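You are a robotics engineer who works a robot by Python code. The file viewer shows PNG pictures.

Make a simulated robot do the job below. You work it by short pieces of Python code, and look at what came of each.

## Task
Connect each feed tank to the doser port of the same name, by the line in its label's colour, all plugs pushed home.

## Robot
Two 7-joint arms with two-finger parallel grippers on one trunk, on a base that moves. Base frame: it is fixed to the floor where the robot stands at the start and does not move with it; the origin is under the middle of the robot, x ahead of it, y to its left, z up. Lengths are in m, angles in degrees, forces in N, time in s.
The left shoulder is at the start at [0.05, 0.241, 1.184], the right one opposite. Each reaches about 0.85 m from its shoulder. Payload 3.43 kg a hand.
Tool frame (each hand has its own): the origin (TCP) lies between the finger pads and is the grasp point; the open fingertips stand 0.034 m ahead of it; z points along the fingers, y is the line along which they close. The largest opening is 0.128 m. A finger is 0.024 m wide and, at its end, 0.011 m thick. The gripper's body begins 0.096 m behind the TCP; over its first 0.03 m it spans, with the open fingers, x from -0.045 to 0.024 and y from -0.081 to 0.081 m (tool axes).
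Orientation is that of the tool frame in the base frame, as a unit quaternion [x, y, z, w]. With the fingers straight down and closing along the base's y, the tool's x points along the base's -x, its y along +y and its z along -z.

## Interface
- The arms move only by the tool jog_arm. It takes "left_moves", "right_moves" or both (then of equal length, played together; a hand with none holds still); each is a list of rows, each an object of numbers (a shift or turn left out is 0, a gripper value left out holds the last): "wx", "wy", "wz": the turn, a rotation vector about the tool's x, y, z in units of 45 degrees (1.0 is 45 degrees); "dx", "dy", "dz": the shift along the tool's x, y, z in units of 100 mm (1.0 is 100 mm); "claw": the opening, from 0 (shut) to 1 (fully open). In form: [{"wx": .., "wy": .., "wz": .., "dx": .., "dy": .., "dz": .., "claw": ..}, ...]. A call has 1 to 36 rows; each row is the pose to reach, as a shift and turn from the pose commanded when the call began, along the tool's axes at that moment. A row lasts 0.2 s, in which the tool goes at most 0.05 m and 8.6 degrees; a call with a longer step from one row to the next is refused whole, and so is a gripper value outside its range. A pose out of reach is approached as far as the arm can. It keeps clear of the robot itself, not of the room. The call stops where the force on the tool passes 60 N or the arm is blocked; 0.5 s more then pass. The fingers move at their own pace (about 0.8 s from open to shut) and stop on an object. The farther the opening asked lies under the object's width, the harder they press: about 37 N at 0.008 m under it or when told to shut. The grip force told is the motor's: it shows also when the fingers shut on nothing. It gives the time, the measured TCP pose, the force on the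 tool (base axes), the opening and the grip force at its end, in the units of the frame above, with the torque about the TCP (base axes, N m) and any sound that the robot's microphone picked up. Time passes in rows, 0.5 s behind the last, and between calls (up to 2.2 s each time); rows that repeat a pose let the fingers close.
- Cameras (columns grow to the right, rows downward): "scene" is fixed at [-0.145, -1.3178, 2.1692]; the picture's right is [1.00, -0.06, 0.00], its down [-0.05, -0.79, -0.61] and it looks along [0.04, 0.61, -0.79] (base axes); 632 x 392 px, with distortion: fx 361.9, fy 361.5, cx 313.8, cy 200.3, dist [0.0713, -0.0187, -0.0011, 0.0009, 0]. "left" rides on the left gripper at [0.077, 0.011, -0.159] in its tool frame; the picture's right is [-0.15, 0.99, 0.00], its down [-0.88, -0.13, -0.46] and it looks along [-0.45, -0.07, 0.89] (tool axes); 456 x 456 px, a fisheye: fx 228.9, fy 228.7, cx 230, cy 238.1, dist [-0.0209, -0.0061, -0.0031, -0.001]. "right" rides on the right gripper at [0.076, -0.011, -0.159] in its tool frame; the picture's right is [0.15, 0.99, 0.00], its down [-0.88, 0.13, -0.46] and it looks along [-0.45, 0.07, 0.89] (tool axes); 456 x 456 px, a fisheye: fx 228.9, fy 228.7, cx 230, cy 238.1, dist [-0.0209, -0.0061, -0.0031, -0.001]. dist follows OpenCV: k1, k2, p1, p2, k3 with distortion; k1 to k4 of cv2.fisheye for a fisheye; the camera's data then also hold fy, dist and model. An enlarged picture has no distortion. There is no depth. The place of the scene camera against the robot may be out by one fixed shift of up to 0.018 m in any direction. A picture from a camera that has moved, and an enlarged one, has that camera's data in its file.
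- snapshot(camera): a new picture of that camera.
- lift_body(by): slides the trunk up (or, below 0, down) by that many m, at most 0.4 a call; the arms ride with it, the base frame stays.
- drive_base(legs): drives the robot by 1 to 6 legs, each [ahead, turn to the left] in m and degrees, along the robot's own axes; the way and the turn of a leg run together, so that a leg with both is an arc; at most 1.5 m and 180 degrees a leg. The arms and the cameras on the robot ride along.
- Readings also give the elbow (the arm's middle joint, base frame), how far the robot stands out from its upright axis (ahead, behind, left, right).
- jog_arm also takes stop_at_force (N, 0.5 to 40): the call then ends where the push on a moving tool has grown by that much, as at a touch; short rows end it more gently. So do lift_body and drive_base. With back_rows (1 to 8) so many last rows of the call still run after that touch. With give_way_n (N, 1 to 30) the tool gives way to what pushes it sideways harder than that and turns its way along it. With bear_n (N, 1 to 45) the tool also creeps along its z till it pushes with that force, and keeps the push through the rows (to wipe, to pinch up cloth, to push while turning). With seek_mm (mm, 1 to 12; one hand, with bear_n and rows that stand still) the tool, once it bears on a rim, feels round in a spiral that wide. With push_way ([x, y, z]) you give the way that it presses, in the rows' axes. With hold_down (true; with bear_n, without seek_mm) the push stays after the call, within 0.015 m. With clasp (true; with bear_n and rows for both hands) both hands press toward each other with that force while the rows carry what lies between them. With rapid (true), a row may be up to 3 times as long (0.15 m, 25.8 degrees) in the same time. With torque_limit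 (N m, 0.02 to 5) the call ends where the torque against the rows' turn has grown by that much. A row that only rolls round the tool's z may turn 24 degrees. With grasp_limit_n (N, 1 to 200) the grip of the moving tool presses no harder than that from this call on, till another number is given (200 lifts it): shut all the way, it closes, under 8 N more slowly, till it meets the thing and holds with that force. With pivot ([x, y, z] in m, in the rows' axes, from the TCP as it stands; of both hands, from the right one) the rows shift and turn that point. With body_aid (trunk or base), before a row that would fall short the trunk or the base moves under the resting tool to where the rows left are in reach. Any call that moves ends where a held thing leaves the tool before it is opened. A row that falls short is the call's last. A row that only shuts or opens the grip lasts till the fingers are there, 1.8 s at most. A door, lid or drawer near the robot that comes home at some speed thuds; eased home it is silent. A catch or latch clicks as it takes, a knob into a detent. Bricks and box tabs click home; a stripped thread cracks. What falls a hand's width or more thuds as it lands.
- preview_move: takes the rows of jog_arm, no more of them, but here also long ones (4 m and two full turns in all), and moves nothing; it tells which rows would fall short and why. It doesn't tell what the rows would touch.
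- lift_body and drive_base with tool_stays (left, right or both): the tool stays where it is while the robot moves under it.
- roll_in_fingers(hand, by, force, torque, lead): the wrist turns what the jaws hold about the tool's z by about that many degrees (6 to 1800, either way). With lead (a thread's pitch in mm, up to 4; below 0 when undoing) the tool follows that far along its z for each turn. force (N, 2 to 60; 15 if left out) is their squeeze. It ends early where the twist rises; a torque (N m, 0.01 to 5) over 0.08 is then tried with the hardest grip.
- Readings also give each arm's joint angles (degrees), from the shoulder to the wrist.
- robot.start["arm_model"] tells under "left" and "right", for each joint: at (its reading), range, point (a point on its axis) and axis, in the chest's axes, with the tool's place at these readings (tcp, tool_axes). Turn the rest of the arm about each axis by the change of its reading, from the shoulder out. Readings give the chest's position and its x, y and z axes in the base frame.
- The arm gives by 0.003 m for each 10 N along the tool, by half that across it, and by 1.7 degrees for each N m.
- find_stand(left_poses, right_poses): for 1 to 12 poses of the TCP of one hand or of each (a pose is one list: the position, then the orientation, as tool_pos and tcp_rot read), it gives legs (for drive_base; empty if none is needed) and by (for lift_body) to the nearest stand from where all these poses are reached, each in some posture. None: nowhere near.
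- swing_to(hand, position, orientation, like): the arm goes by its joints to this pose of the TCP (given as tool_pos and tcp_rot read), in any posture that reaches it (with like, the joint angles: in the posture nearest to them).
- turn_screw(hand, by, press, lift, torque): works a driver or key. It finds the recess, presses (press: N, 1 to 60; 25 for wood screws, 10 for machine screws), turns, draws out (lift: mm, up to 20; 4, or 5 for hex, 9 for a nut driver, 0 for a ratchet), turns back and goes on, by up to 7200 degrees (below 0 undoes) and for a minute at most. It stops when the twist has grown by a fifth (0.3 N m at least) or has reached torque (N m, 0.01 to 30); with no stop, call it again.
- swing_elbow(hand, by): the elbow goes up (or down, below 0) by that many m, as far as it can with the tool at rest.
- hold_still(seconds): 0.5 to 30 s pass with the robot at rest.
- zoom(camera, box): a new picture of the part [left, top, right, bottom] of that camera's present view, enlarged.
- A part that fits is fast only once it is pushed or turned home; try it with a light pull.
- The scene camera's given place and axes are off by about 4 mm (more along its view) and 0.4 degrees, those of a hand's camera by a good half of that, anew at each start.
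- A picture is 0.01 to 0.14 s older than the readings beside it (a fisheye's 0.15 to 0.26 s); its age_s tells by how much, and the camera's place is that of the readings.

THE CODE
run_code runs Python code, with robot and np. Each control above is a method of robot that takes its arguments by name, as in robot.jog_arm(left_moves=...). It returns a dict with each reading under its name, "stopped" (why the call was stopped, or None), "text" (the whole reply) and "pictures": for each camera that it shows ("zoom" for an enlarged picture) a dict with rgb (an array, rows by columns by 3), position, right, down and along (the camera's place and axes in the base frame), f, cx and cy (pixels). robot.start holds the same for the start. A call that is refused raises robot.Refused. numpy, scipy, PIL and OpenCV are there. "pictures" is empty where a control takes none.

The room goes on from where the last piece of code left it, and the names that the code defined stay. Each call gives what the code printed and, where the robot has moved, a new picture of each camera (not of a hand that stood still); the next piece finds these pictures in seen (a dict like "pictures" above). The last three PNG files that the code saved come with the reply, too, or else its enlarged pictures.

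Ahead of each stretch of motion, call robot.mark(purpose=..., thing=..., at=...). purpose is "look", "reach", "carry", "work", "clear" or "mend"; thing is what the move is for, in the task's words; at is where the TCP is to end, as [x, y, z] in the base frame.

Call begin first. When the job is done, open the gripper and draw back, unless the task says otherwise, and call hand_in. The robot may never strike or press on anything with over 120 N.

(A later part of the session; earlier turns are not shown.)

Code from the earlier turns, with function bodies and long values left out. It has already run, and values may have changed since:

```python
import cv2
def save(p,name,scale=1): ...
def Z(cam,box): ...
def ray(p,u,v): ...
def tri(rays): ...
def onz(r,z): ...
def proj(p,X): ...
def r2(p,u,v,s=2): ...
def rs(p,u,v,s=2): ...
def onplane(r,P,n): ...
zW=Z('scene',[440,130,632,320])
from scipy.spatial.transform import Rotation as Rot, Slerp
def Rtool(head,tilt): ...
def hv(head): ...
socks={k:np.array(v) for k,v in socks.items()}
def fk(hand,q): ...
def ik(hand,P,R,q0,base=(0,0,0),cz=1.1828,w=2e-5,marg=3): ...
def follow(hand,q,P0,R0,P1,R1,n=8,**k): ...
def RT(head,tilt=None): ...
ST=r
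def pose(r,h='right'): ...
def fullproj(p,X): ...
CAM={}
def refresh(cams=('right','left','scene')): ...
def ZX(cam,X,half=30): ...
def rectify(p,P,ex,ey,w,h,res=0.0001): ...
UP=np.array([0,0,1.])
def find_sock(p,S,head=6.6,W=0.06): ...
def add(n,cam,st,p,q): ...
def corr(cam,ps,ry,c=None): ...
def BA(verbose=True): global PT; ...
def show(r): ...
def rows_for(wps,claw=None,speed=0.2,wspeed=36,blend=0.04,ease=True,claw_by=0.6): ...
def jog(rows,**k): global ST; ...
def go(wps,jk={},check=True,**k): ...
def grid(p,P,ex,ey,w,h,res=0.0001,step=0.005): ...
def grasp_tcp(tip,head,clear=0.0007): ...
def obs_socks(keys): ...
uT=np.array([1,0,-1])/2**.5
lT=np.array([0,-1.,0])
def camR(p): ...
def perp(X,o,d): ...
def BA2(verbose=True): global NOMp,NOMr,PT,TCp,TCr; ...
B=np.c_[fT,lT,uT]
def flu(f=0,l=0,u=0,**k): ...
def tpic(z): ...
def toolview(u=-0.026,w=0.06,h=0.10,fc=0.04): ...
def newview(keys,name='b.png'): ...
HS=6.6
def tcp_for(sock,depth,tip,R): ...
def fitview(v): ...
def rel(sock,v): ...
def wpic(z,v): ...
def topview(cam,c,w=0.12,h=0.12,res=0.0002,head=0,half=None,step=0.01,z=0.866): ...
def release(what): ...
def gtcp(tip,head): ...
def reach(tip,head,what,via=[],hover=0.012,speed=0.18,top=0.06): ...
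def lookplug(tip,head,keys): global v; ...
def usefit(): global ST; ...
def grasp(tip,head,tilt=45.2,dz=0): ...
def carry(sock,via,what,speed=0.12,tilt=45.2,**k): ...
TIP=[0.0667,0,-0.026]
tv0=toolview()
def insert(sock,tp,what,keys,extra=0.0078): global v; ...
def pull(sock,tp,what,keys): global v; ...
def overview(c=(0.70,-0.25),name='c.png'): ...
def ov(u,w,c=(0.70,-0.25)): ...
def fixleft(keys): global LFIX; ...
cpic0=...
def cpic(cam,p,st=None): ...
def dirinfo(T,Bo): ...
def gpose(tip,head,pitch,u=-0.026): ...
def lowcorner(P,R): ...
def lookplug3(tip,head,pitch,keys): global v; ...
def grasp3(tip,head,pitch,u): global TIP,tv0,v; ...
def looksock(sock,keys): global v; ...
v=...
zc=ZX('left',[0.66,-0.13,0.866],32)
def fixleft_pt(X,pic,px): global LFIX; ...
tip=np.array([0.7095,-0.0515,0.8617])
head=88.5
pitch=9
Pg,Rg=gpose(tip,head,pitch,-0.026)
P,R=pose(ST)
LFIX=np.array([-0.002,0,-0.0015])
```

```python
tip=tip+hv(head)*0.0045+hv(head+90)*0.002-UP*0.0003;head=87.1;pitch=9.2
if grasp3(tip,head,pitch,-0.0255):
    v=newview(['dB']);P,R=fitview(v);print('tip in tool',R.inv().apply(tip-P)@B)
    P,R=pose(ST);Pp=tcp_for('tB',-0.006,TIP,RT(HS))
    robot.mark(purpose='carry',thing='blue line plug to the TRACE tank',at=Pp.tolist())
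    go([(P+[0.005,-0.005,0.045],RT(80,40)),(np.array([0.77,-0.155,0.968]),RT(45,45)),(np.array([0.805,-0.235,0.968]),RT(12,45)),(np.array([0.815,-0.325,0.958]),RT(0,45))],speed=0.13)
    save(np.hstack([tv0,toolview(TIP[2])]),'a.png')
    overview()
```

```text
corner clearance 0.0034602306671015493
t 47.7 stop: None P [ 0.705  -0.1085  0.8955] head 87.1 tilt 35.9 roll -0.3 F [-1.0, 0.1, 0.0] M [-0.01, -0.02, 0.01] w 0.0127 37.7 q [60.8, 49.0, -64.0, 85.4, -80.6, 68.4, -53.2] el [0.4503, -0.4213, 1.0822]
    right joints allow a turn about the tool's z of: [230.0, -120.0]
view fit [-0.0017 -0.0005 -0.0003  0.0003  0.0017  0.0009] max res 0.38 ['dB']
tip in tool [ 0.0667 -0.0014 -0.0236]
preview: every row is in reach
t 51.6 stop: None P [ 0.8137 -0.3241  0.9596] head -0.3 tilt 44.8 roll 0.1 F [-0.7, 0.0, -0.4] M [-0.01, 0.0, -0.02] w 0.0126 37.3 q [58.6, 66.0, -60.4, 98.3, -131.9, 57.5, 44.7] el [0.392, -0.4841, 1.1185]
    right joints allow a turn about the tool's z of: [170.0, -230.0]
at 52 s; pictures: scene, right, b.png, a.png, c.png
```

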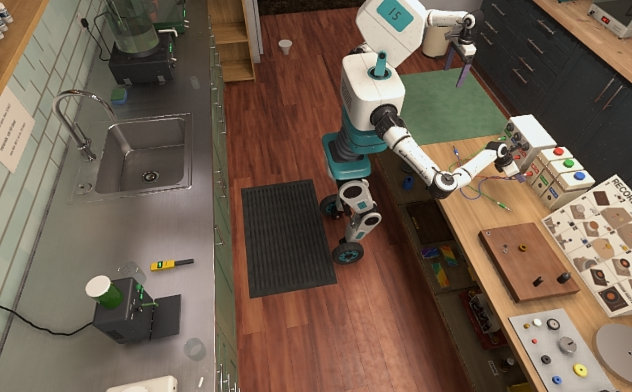

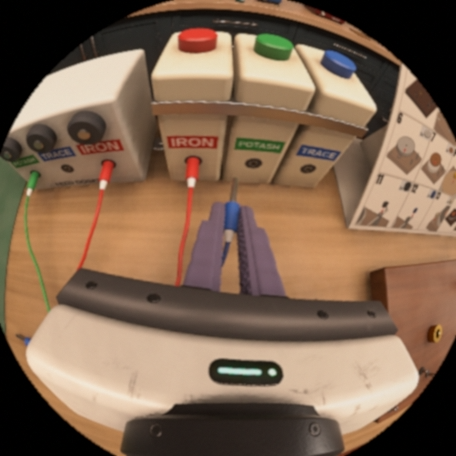

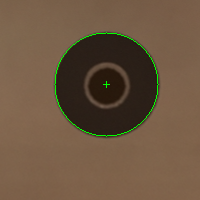

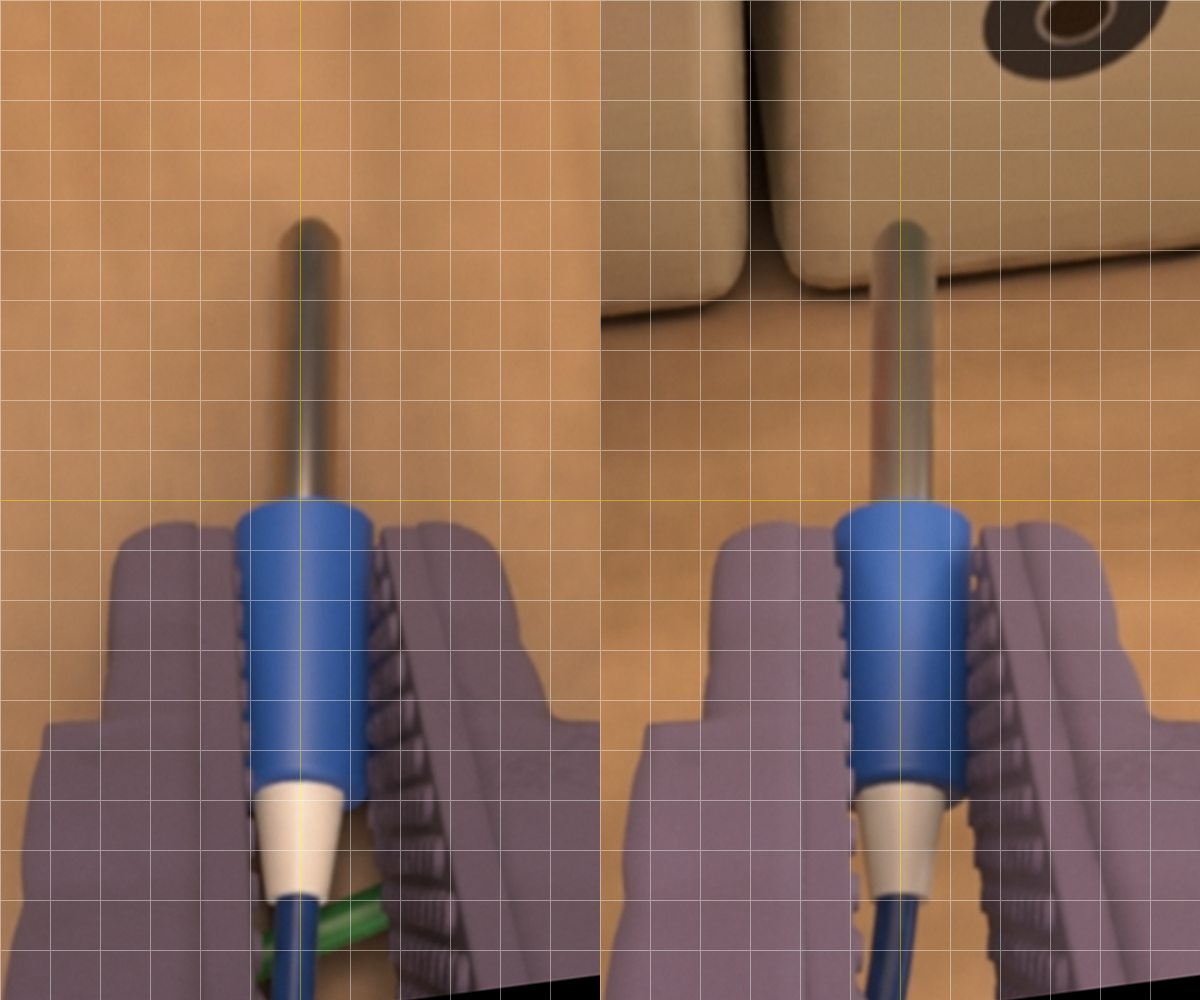

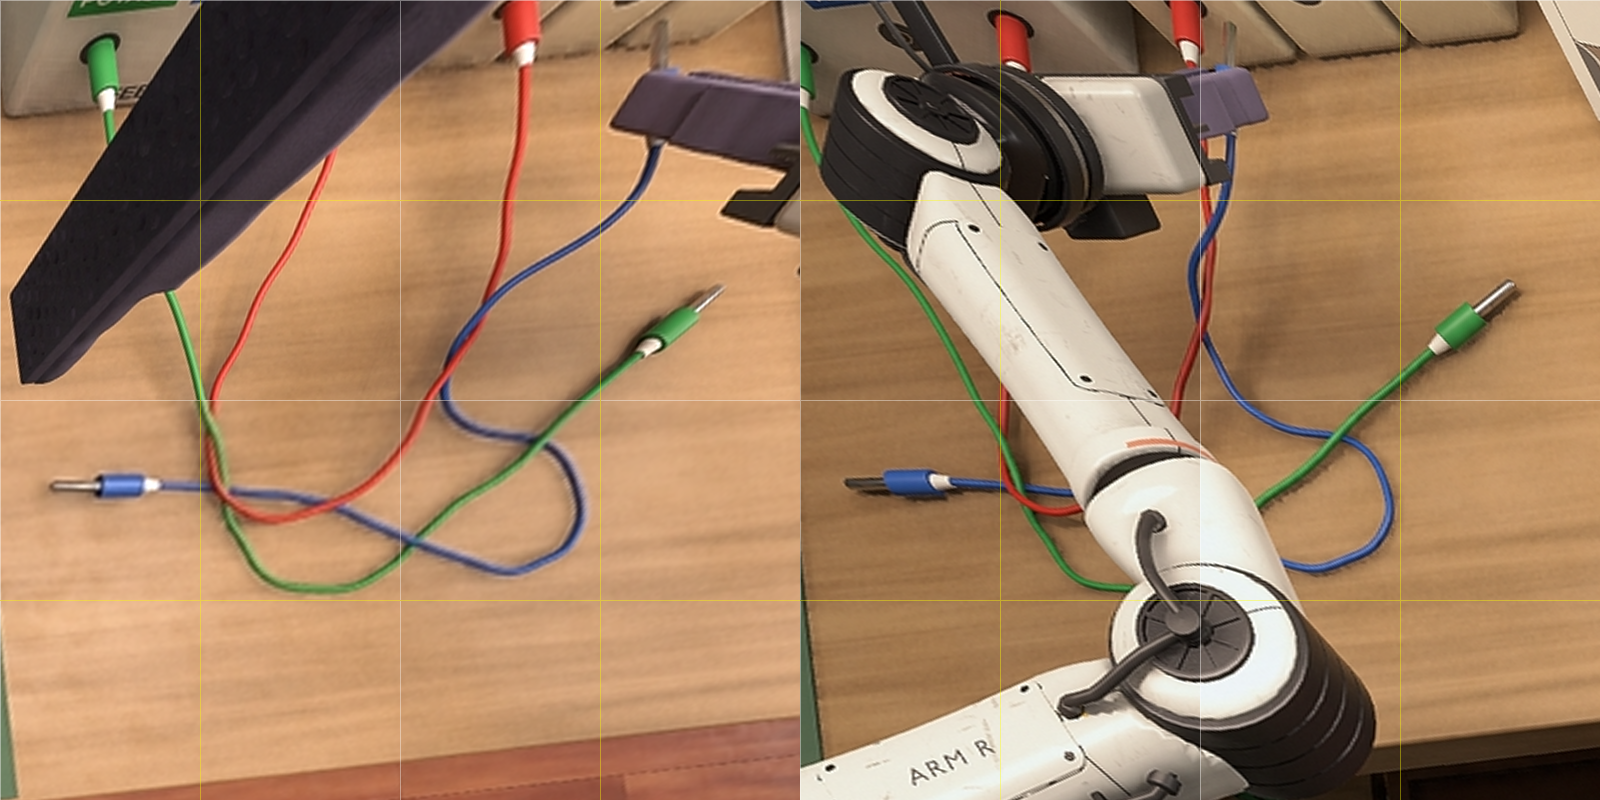

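```python
v=newview(['dB','tG','tB']);fitview(v)
def fishray(u,w):
    p=wpic(CAM['right'],v);x=cv2.fisheye.undistortPoints(np.array([[[u,w]]],float),np.array([[p['f'],0,p['cx']],[0,p['fy'],p['cy']],[0,0,1.]]),np.array(p['dist']))[0,0]
    d=p['along']+p['right']*x[0]+p['down']*x[1];return p['position'],d/np.linalg.norm(d)
b=cpic('scene',zW)
print('board low',tri([fishray(350,227),r2(b,858,368)]),'top',tri([fishray(402,66),r2(b,1142,188)]))
print('plinth',tri([fishray(383,268),r2(b,828,379)]))
Rs=RT(HS);Pe=tcp_for('tB',0.031,TIP,Rs)
for q in [(-0.045,0.081,-0.096),(0.024,0.081,-0.096),(0.03,0.09,-0.15),(0.1,0.03,-0.15)]: print(Pe+Rs.apply(q))
```

```text
view fit [-0.001  -0.0004 -0.0008 -0.0008  0.0008 -0.0023] max res 0.59 ['dB', 'tG', 'tB']
board low (array([ 0.8765, -0.4998,  0.8678]), [0.0005, 0.0005]) top (array([ 1.0233, -0.4871,  1.0923]), [0.0267, 0.0267])
plinth (array([ 0.8137, -0.5312,  0.8998]), [0.0005, 0.0005])
[ 0.8023 -0.5121  0.9704]
[ 0.8507 -0.5064  1.0192]
[ 0.8181 -0.5193  1.0616]
[ 0.8603 -0.454   1.1111]
at 52 s; pictures: b.png
```

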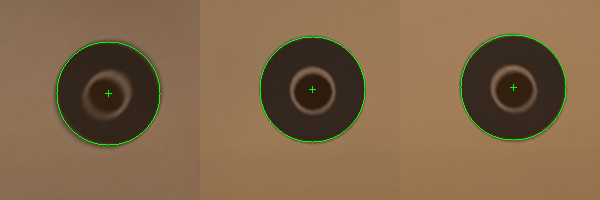

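```python
TIP=[0.0672,-0.0004,-0.0245];usefit()
carry('tB',[],'blue line plug to the TRACE tank',speed=0.11)
s,a=looksock('tB',['dB','tG','tB'])
overview()
```

```text
preview: every row is in reach
t 54.0 stop: None P [ 0.8548 -0.4247  0.9338] head 7.0 tilt 45.4 roll -0.2 F [0.0, 0.4, -0.1] M [0.07, 0.0, -0.07] w 0.0126 36.8 q [59.5, 66.8, -61.7, 73.4, -105.5, 41.4, 6.4] el [0.3908, -0.485, 1.1182]
    right joints allow a turn about the tool's z of: [170.0, -180.0]
view fit [-0.0007 -0.0006 -0.0007 -0.0002 -0.0003 -0.0083] max res 1.11 ['dB', 'tG', 'tB']
socket in tool f,l,u [ 0.0738  0.0008 -0.0248] axis [ 1.      0.0008 -0.0069] P [ 0.8541 -0.4253  0.9331]
scene: 1mm up shows as (right,up) mm [-0.6193  0.9084]
at 54 s; pictures: scene, right, b.png, a.png, c.png
```

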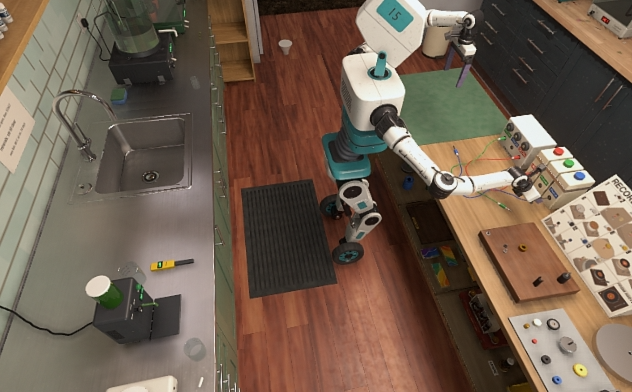

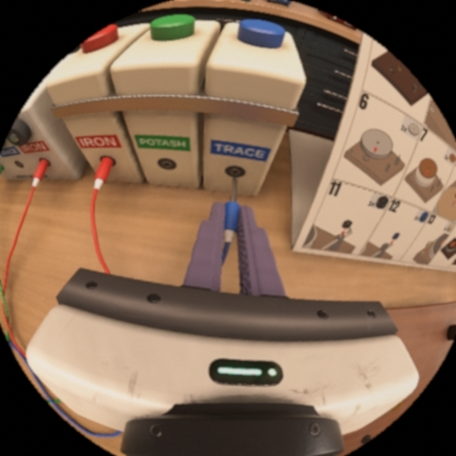

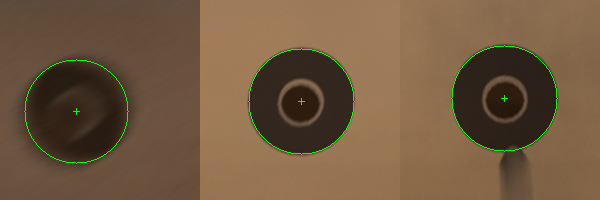

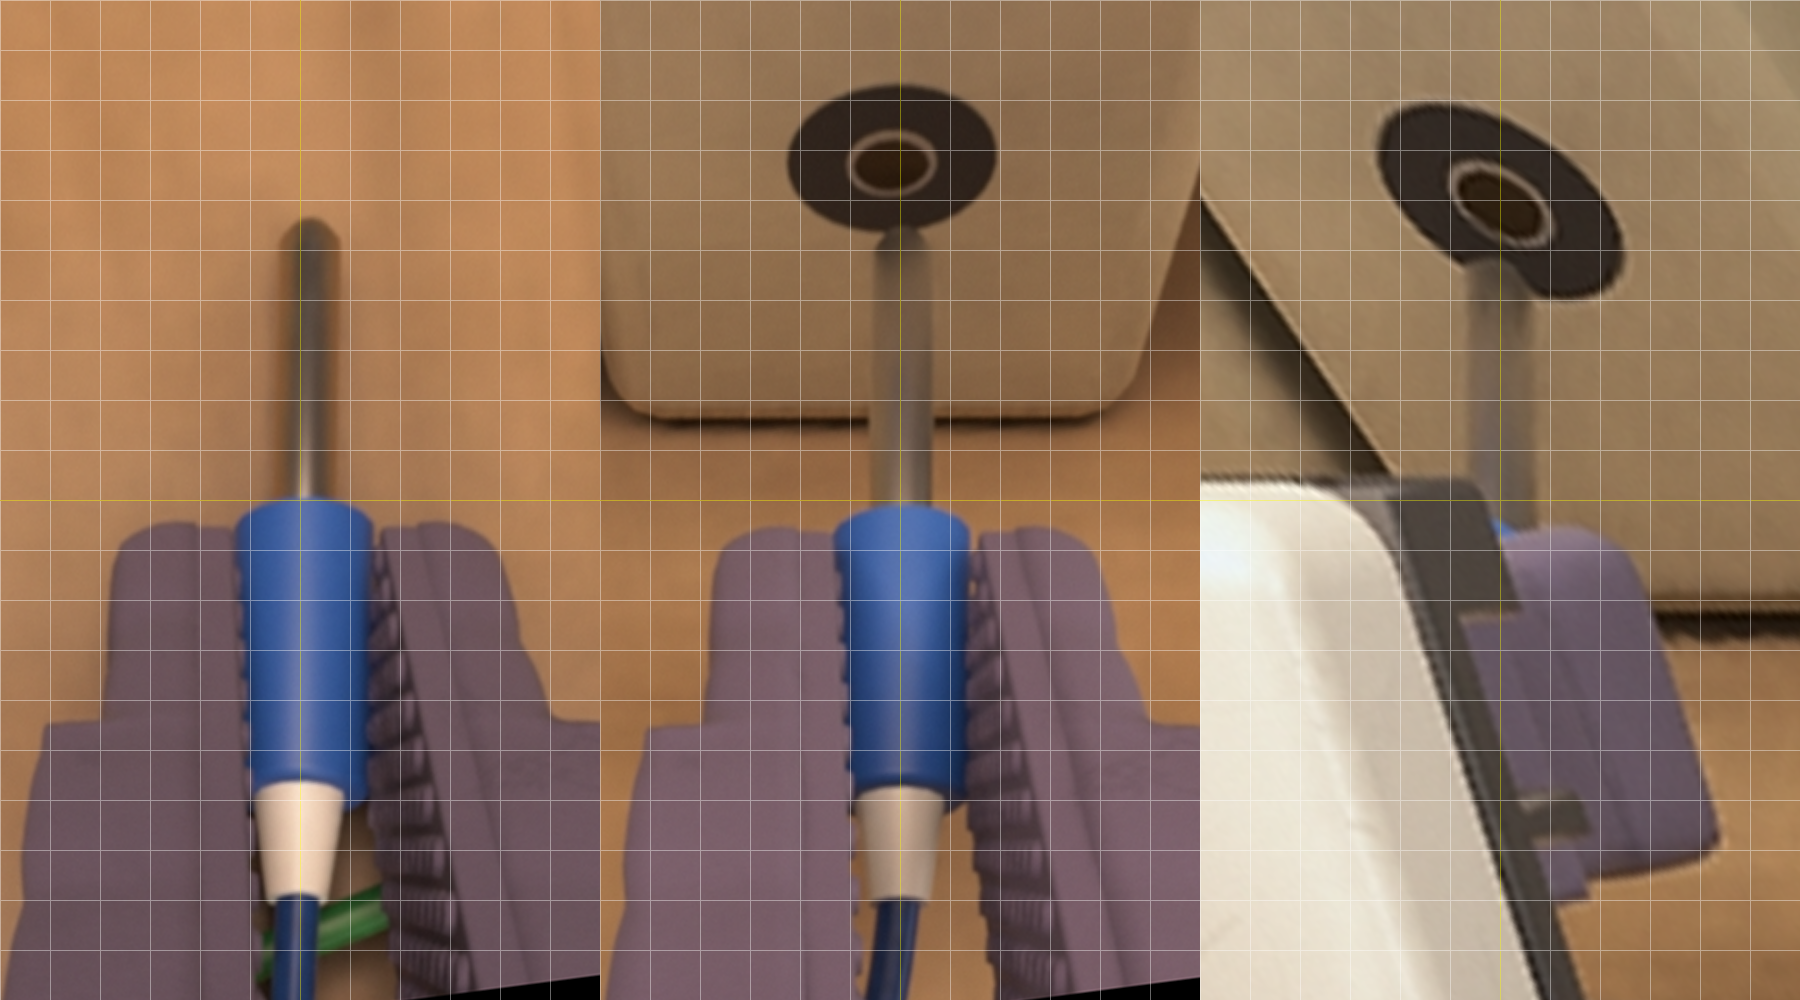

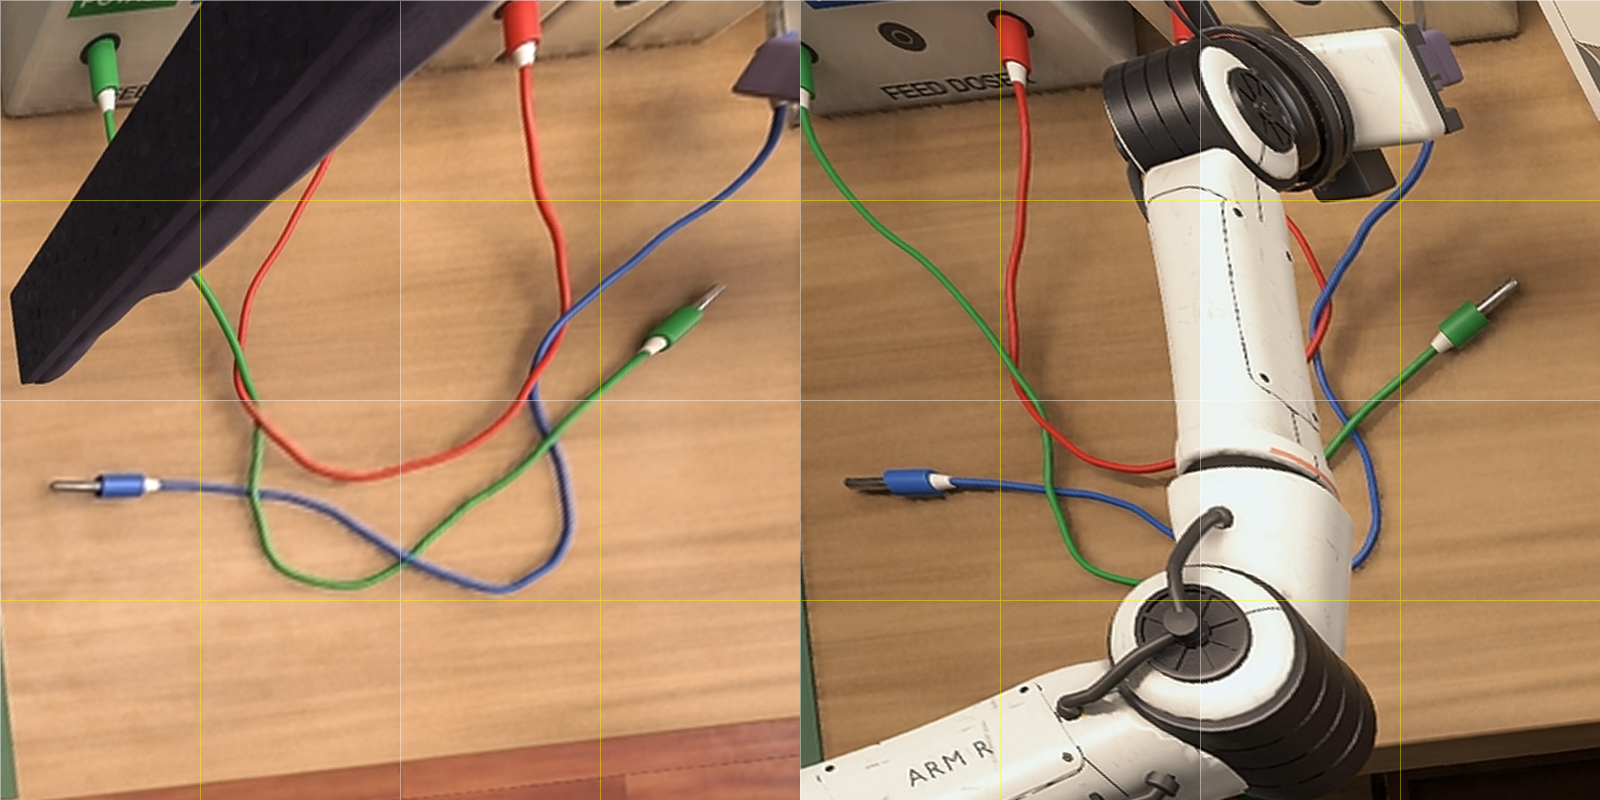

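```python
def insert(sock,tp,what,keys,extra=0.0076,down=0,left=0):
    global v
    s,a=rel(sock,v);d=s-np.array(tp);L=d[0]+0.0307
    robot.mark(purpose='work',thing='push home: '+what,at=tcp_for(sock,0.0307,tp,v['fit'][1]).tolist())
    w=lT*down+uT*left;T=B@np.array(tp);c=(T-Rot.from_rotvec(w,degrees=True).apply(T))@B;W=dict(zip(('wx','wy','wz'),(w/45).tolist()))
    fs=np.r_[0.0015,np.linspace(0.005,L+extra-0.004,9),L+extra-0.002,L+extra,L+extra]
    r=jog([flu(f+c[0],d[1]+a[1]*(f-d[0])+c[1],d[2]+a[2]*(f-d[0])+c[2],**W) for f in fs],stop_at_force=28)
    v=newview(keys);fitview(v);s1,_=rel(sock,v);print('DEPTH',tp[0]-s1[0])
    if 'snap' in r['text'] and r['stopped'] is None: pull(sock,tp,what,keys)
    save(np.hstack([tv0,toolview()]),'a.png')
insert('tB',[0.0665,-0.0003,-0.0231],'blue plug in the TRACE tank',['tG'],down=1.2)
overview()
```

```text
socket in tool f,l,u [ 0.0738  0.0008 -0.0248] axis [ 1.      0.0008 -0.0069] P [ 0.8541 -0.4253  0.9331]
t 56.7 stop: None P [ 0.8931 -0.4208  0.9334] head 7.0 tilt 43.6 roll 0.2 F [-20.5, -0.4, 3.9] M [0.0, 0.15, 0.0] w 0.0126 36.7 q [64.8, 56.8, -61.3, 58.9, -104.4, 45.7, -1.3] el [0.4327, -0.451, 1.1158]
    right joints allow a turn about the tool's z of: [180.0, -170.0]
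    heard: snap
view fit [-0.0006  0.0006  0.0009 -0.0007 -0.0005 -0.0009] max res 0.06 ['tG']
socket in tool f,l,u [ 0.0358  0.     -0.0246] axis [ 0.9997 -0.0054  0.0238] P [ 0.8925 -0.4202  0.9343]
DEPTH 0.030668346369123377
t 57.6 stop: None P [ 0.8928 -0.4202  0.9337] head 6.9 tilt 44.2 roll 0.2 F [2.4, -1.5, -0.2] M [-0.05, 0.03, -0.1] w 0.0126 36.7 q [64.0, 58.1, -61.3, 61.1, -105.2, 44.5, 0.4] el [0.427, -0.4553, 1.1137]
    right joints allow a turn about the tool's z of: [170.0, -170.0]
view fit [-0.0008 -0.0002  0.0005 -0.0013 -0.0009 -0.0009] max res 0.28 ['tG']
socket in tool f,l,u [ 0.036   0.0002 -0.0249] axis [ 0.9999 -0.0035  0.0126] P [ 0.892  -0.4204  0.9342]
DEPTH after pull 0.03046622536370544
at 58 s; pictures: scene, right, b.png, a.png, c.png
```

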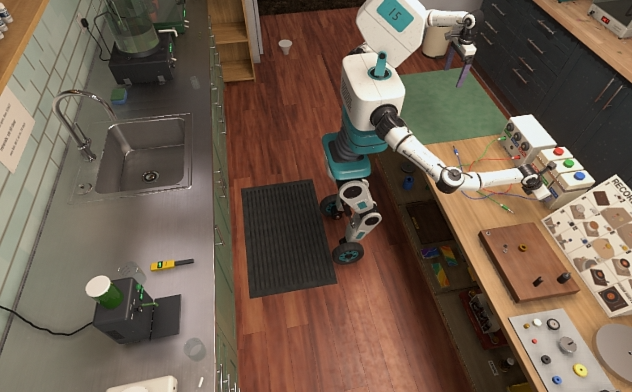

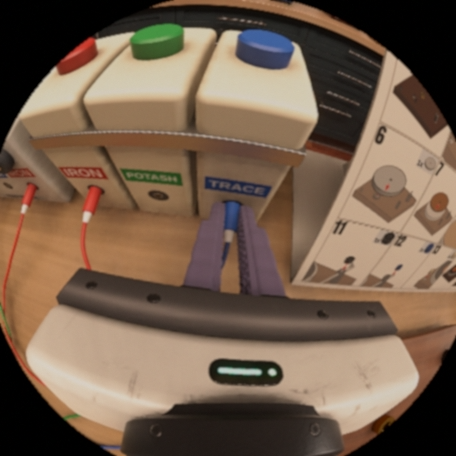

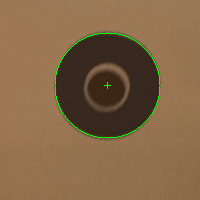

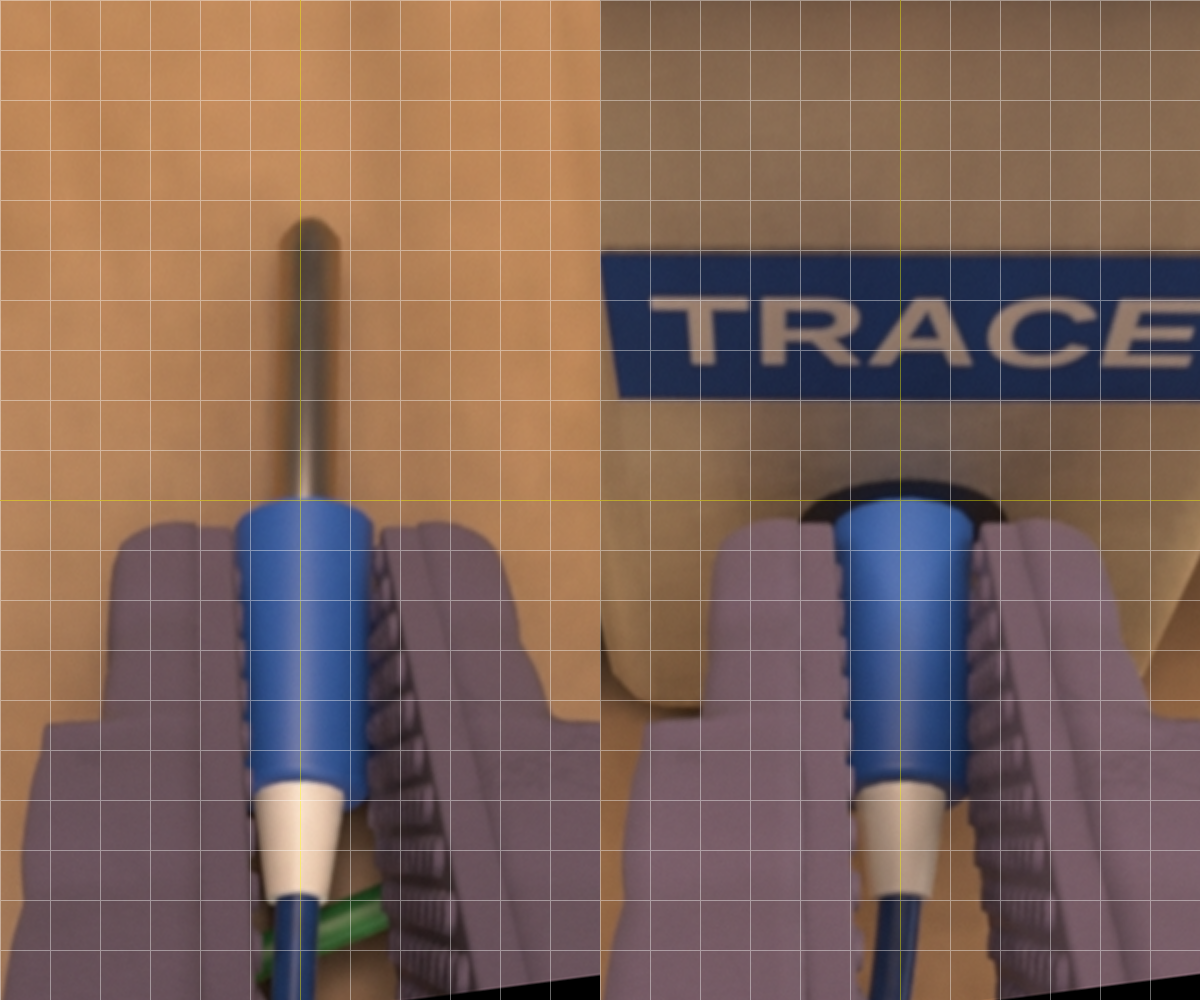

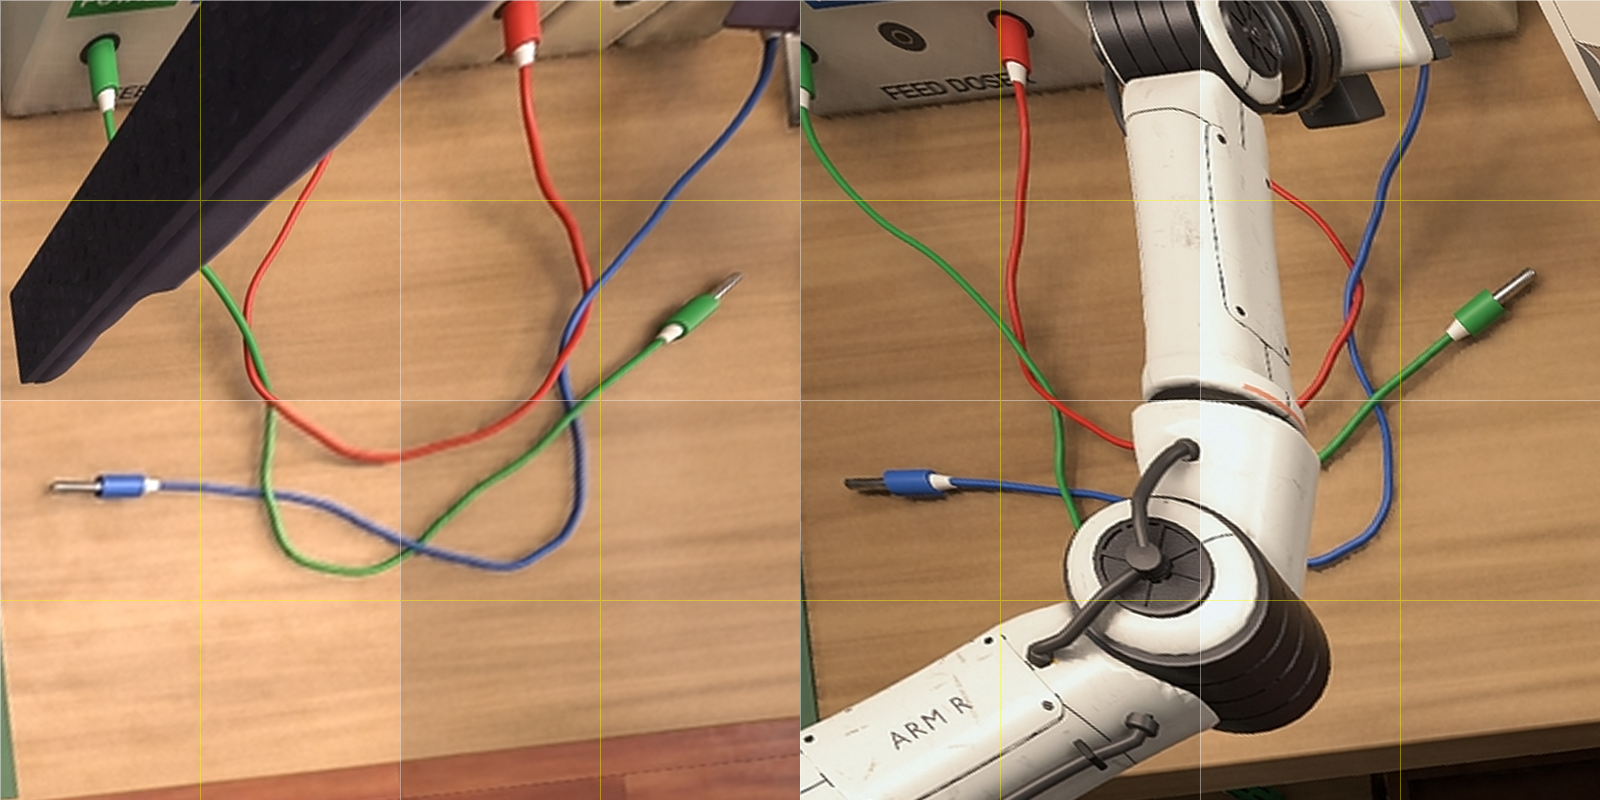

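```python
tip=np.array([0.7805,-0.4595,0.866]);head=-51.5;pitch=0
Pg,Rg=gpose(tip,head,pitch,-0.0262);print(Pg,lowcorner(Pg,Rg))
release('blue plug in the TRACE tank')
P,R=pose(ST);robot.mark(purpose='reach',thing='green line, plug for the POTASH tank',at=Pg.tolist())
go([(P-hv(HS)*0.035+UP*0.045,RT(3,45)),(Pg+UP*0.06,Rg),(Pg+UP*0.014,None)],speed=0.18,blend=0.025,wspeed=40)
lookplug3(tip,head,pitch,['dB','tG'])
```

```text
[ 0.7389 -0.4072  0.892 ] 0.0004946019540381652
t 58.4 stop: None P [ 0.8923 -0.4195  0.9331] head 6.5 tilt 44.4 roll -0.1 F [0.7, 0.1, 0.1] M [0.02, 0.0, 0.0] w 0.0344 0.1 q [63.8, 58.2, -61.1, 61.2, -104.7, 44.4, 0.2] el [0.4269, -0.4557, 1.1141]
    right joints allow a turn about the tool's z of: [170.0, -170.0]
preview: every row is in reach
t 61.2 stop: None P [ 0.7383 -0.406   0.904 ] head -51.0 tilt 45.3 roll 0.2 F [-0.9, 0.0, -0.4] M [0.01, -0.01, -0.04] w 0.0344 0.0 q [56.4, 61.7, -67.4, 100.7, -151.4, 90.3, 96.4] el [0.4037, -0.4691, 1.1001]
    right joints allow a turn about the tool's z of: [90.0, -290.0]
dB fail the box must be [left, top, right, bottom]
view fit [ 0.001  -0.0005  0.0014  0.001  -0.0013 -0.0008] max res 0.45 ['tG']
right 1mm up shows as (right,up) mm [0.0613 0.4714]
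scene 1mm up shows as (right,up) mm [-0.9725 -0.0993]
left 1mm up shows as (right,up) mm [0.3969 1.2983]
at 61 s; pictures: scene, right, b.png, a.png
```

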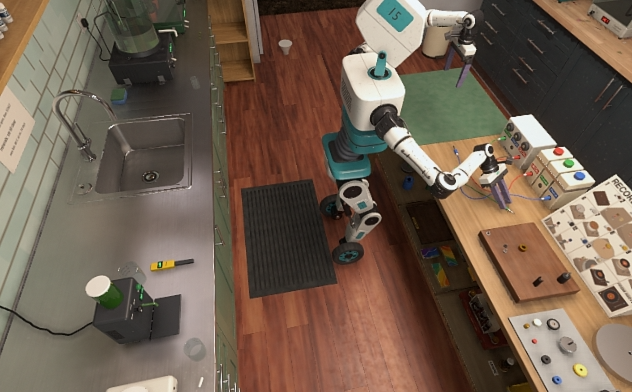

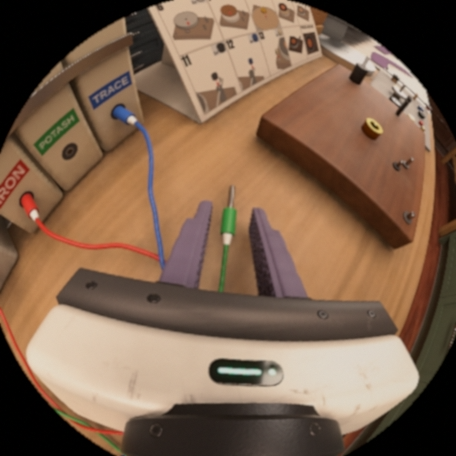

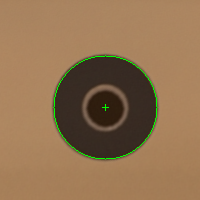

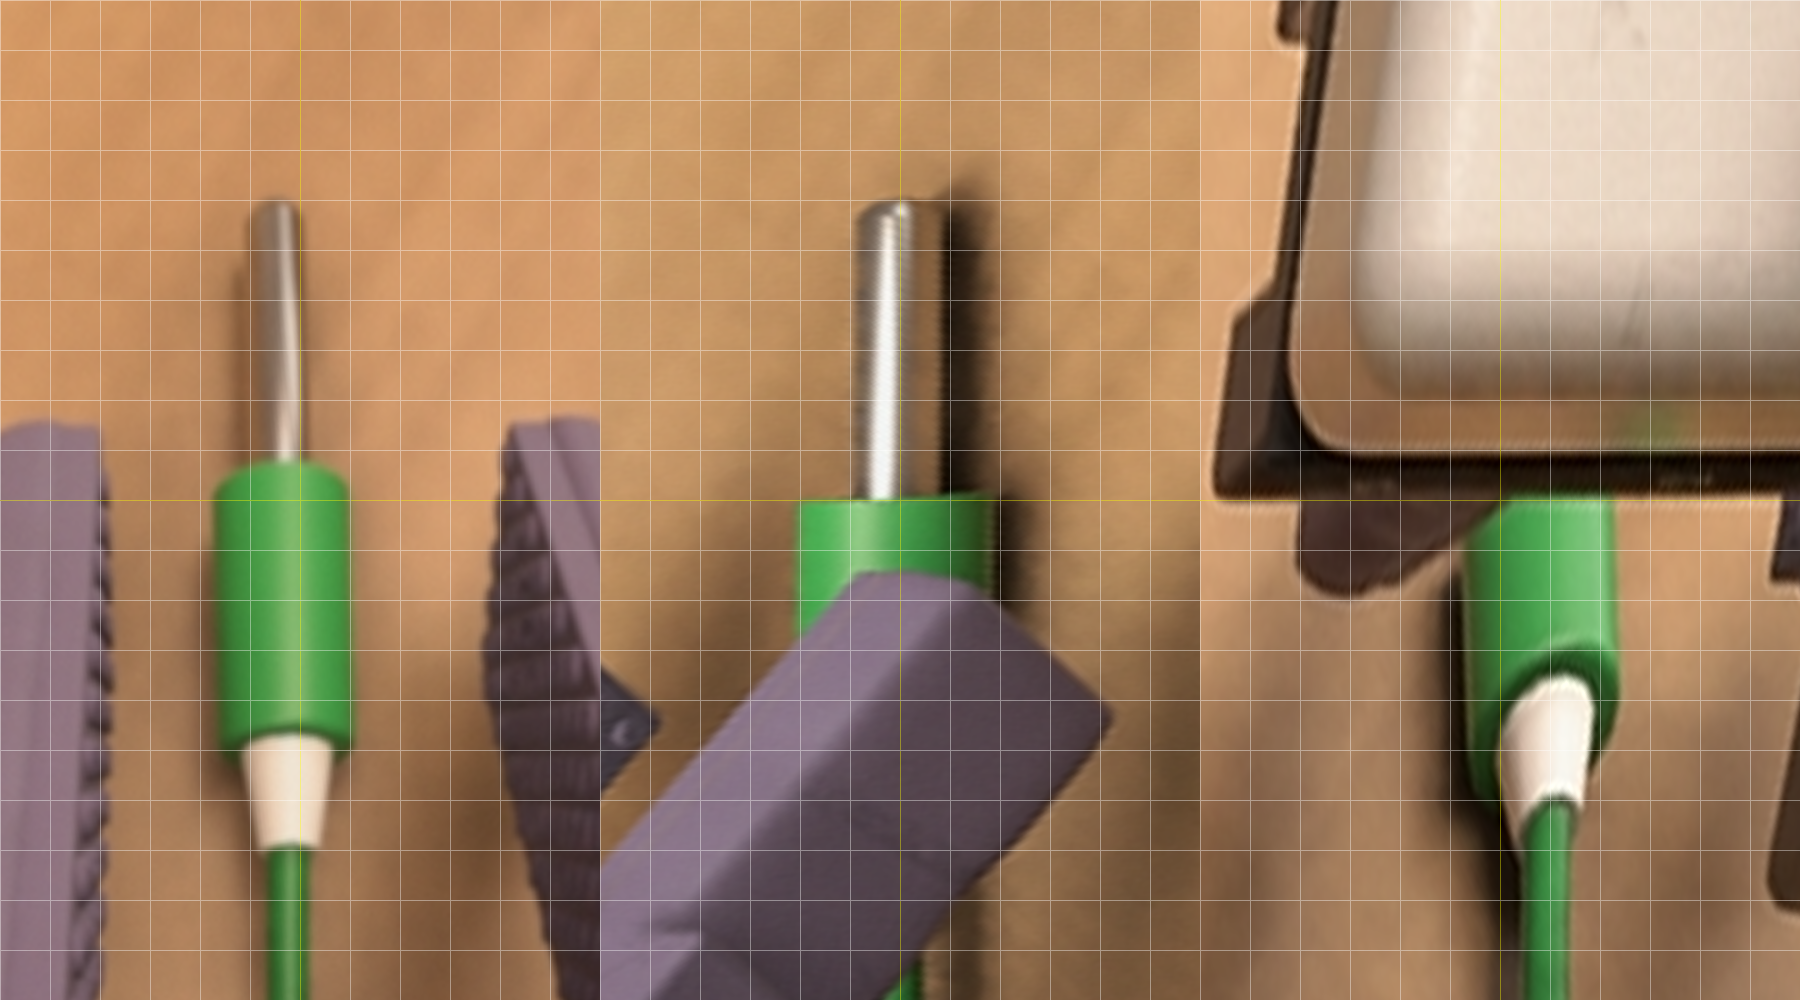

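```python
tip=tip+hv(head)*0.0003+hv(head+90)*0.0025-UP*0.0016;head=-50.1;pitch=2.8
if grasp3(tip,head,pitch,-0.026):
    v=newview(['tG']);P,R=fitview(v);print('tip in tool',R.inv().apply(tip-P)@B)
    usefit();P,R=pose(ST)
    carry('tG',[(P+[0.004,-0.002,0.05],RT(-44,44)),(np.array([0.79,-0.375,0.958]),RT(-10,45))],'green line plug to the POTASH tank',speed=0.12)
    s,a=looksock('tG',['dB','tG'])
    overview()
```

```text
corner clearance 0.0011998358904949935
t 62.8 stop: None P [ 0.7394 -0.4092  0.8941] head -50.3 tilt 42.4 roll 0.1 F [-0.3, 0.1, 0.4] M [0.02, 0.01, -0.01] w 0.0123 37.2 q [55.8, 62.1, -66.8, 99.3, -148.8, 87.6, 94.8] el [0.4003, -0.4706, 1.0995]
    right joints allow a turn about the tool's z of: [90.0, -280.0]
view fit [ 0.0002  0.0009 -0.0004  0.0005 -0.0001  0.0022] max res 0.4 ['tG']
tip in tool [ 0.0672  0.0012 -0.0262]
preview: every row is in reach
t 65.7 stop: None P [ 0.8456 -0.3572  0.9345] head 6.4 tilt 45.0 roll -0.2 F [-0.4, 0.2, -0.5] M [-0.06, -0.01, -0.01] w 0.0123 37.3 q [62.4, 65.5, -67.0, 84.2, -118.4, 44.0, 25.5] el [0.3994, -0.4779, 1.1243]
    right joints allow a turn about the tool's z of: [190.0, -200.0]
view fit [-0.0003  0.0003  0.0004  0.0017 -0.0002  0.0022] max res 0.31 ['dB', 'tG']
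socket in tool f,l,u [ 0.0748  0.0019 -0.0262] axis [ 1.      0.0011 -0.0007] P [ 0.8453 -0.3569  0.9349]
scene: 1mm up shows as (right,up) mm [-0.6752  0.9085]
at 66 s; pictures: scene, right, b.png, a.png, c.png
```

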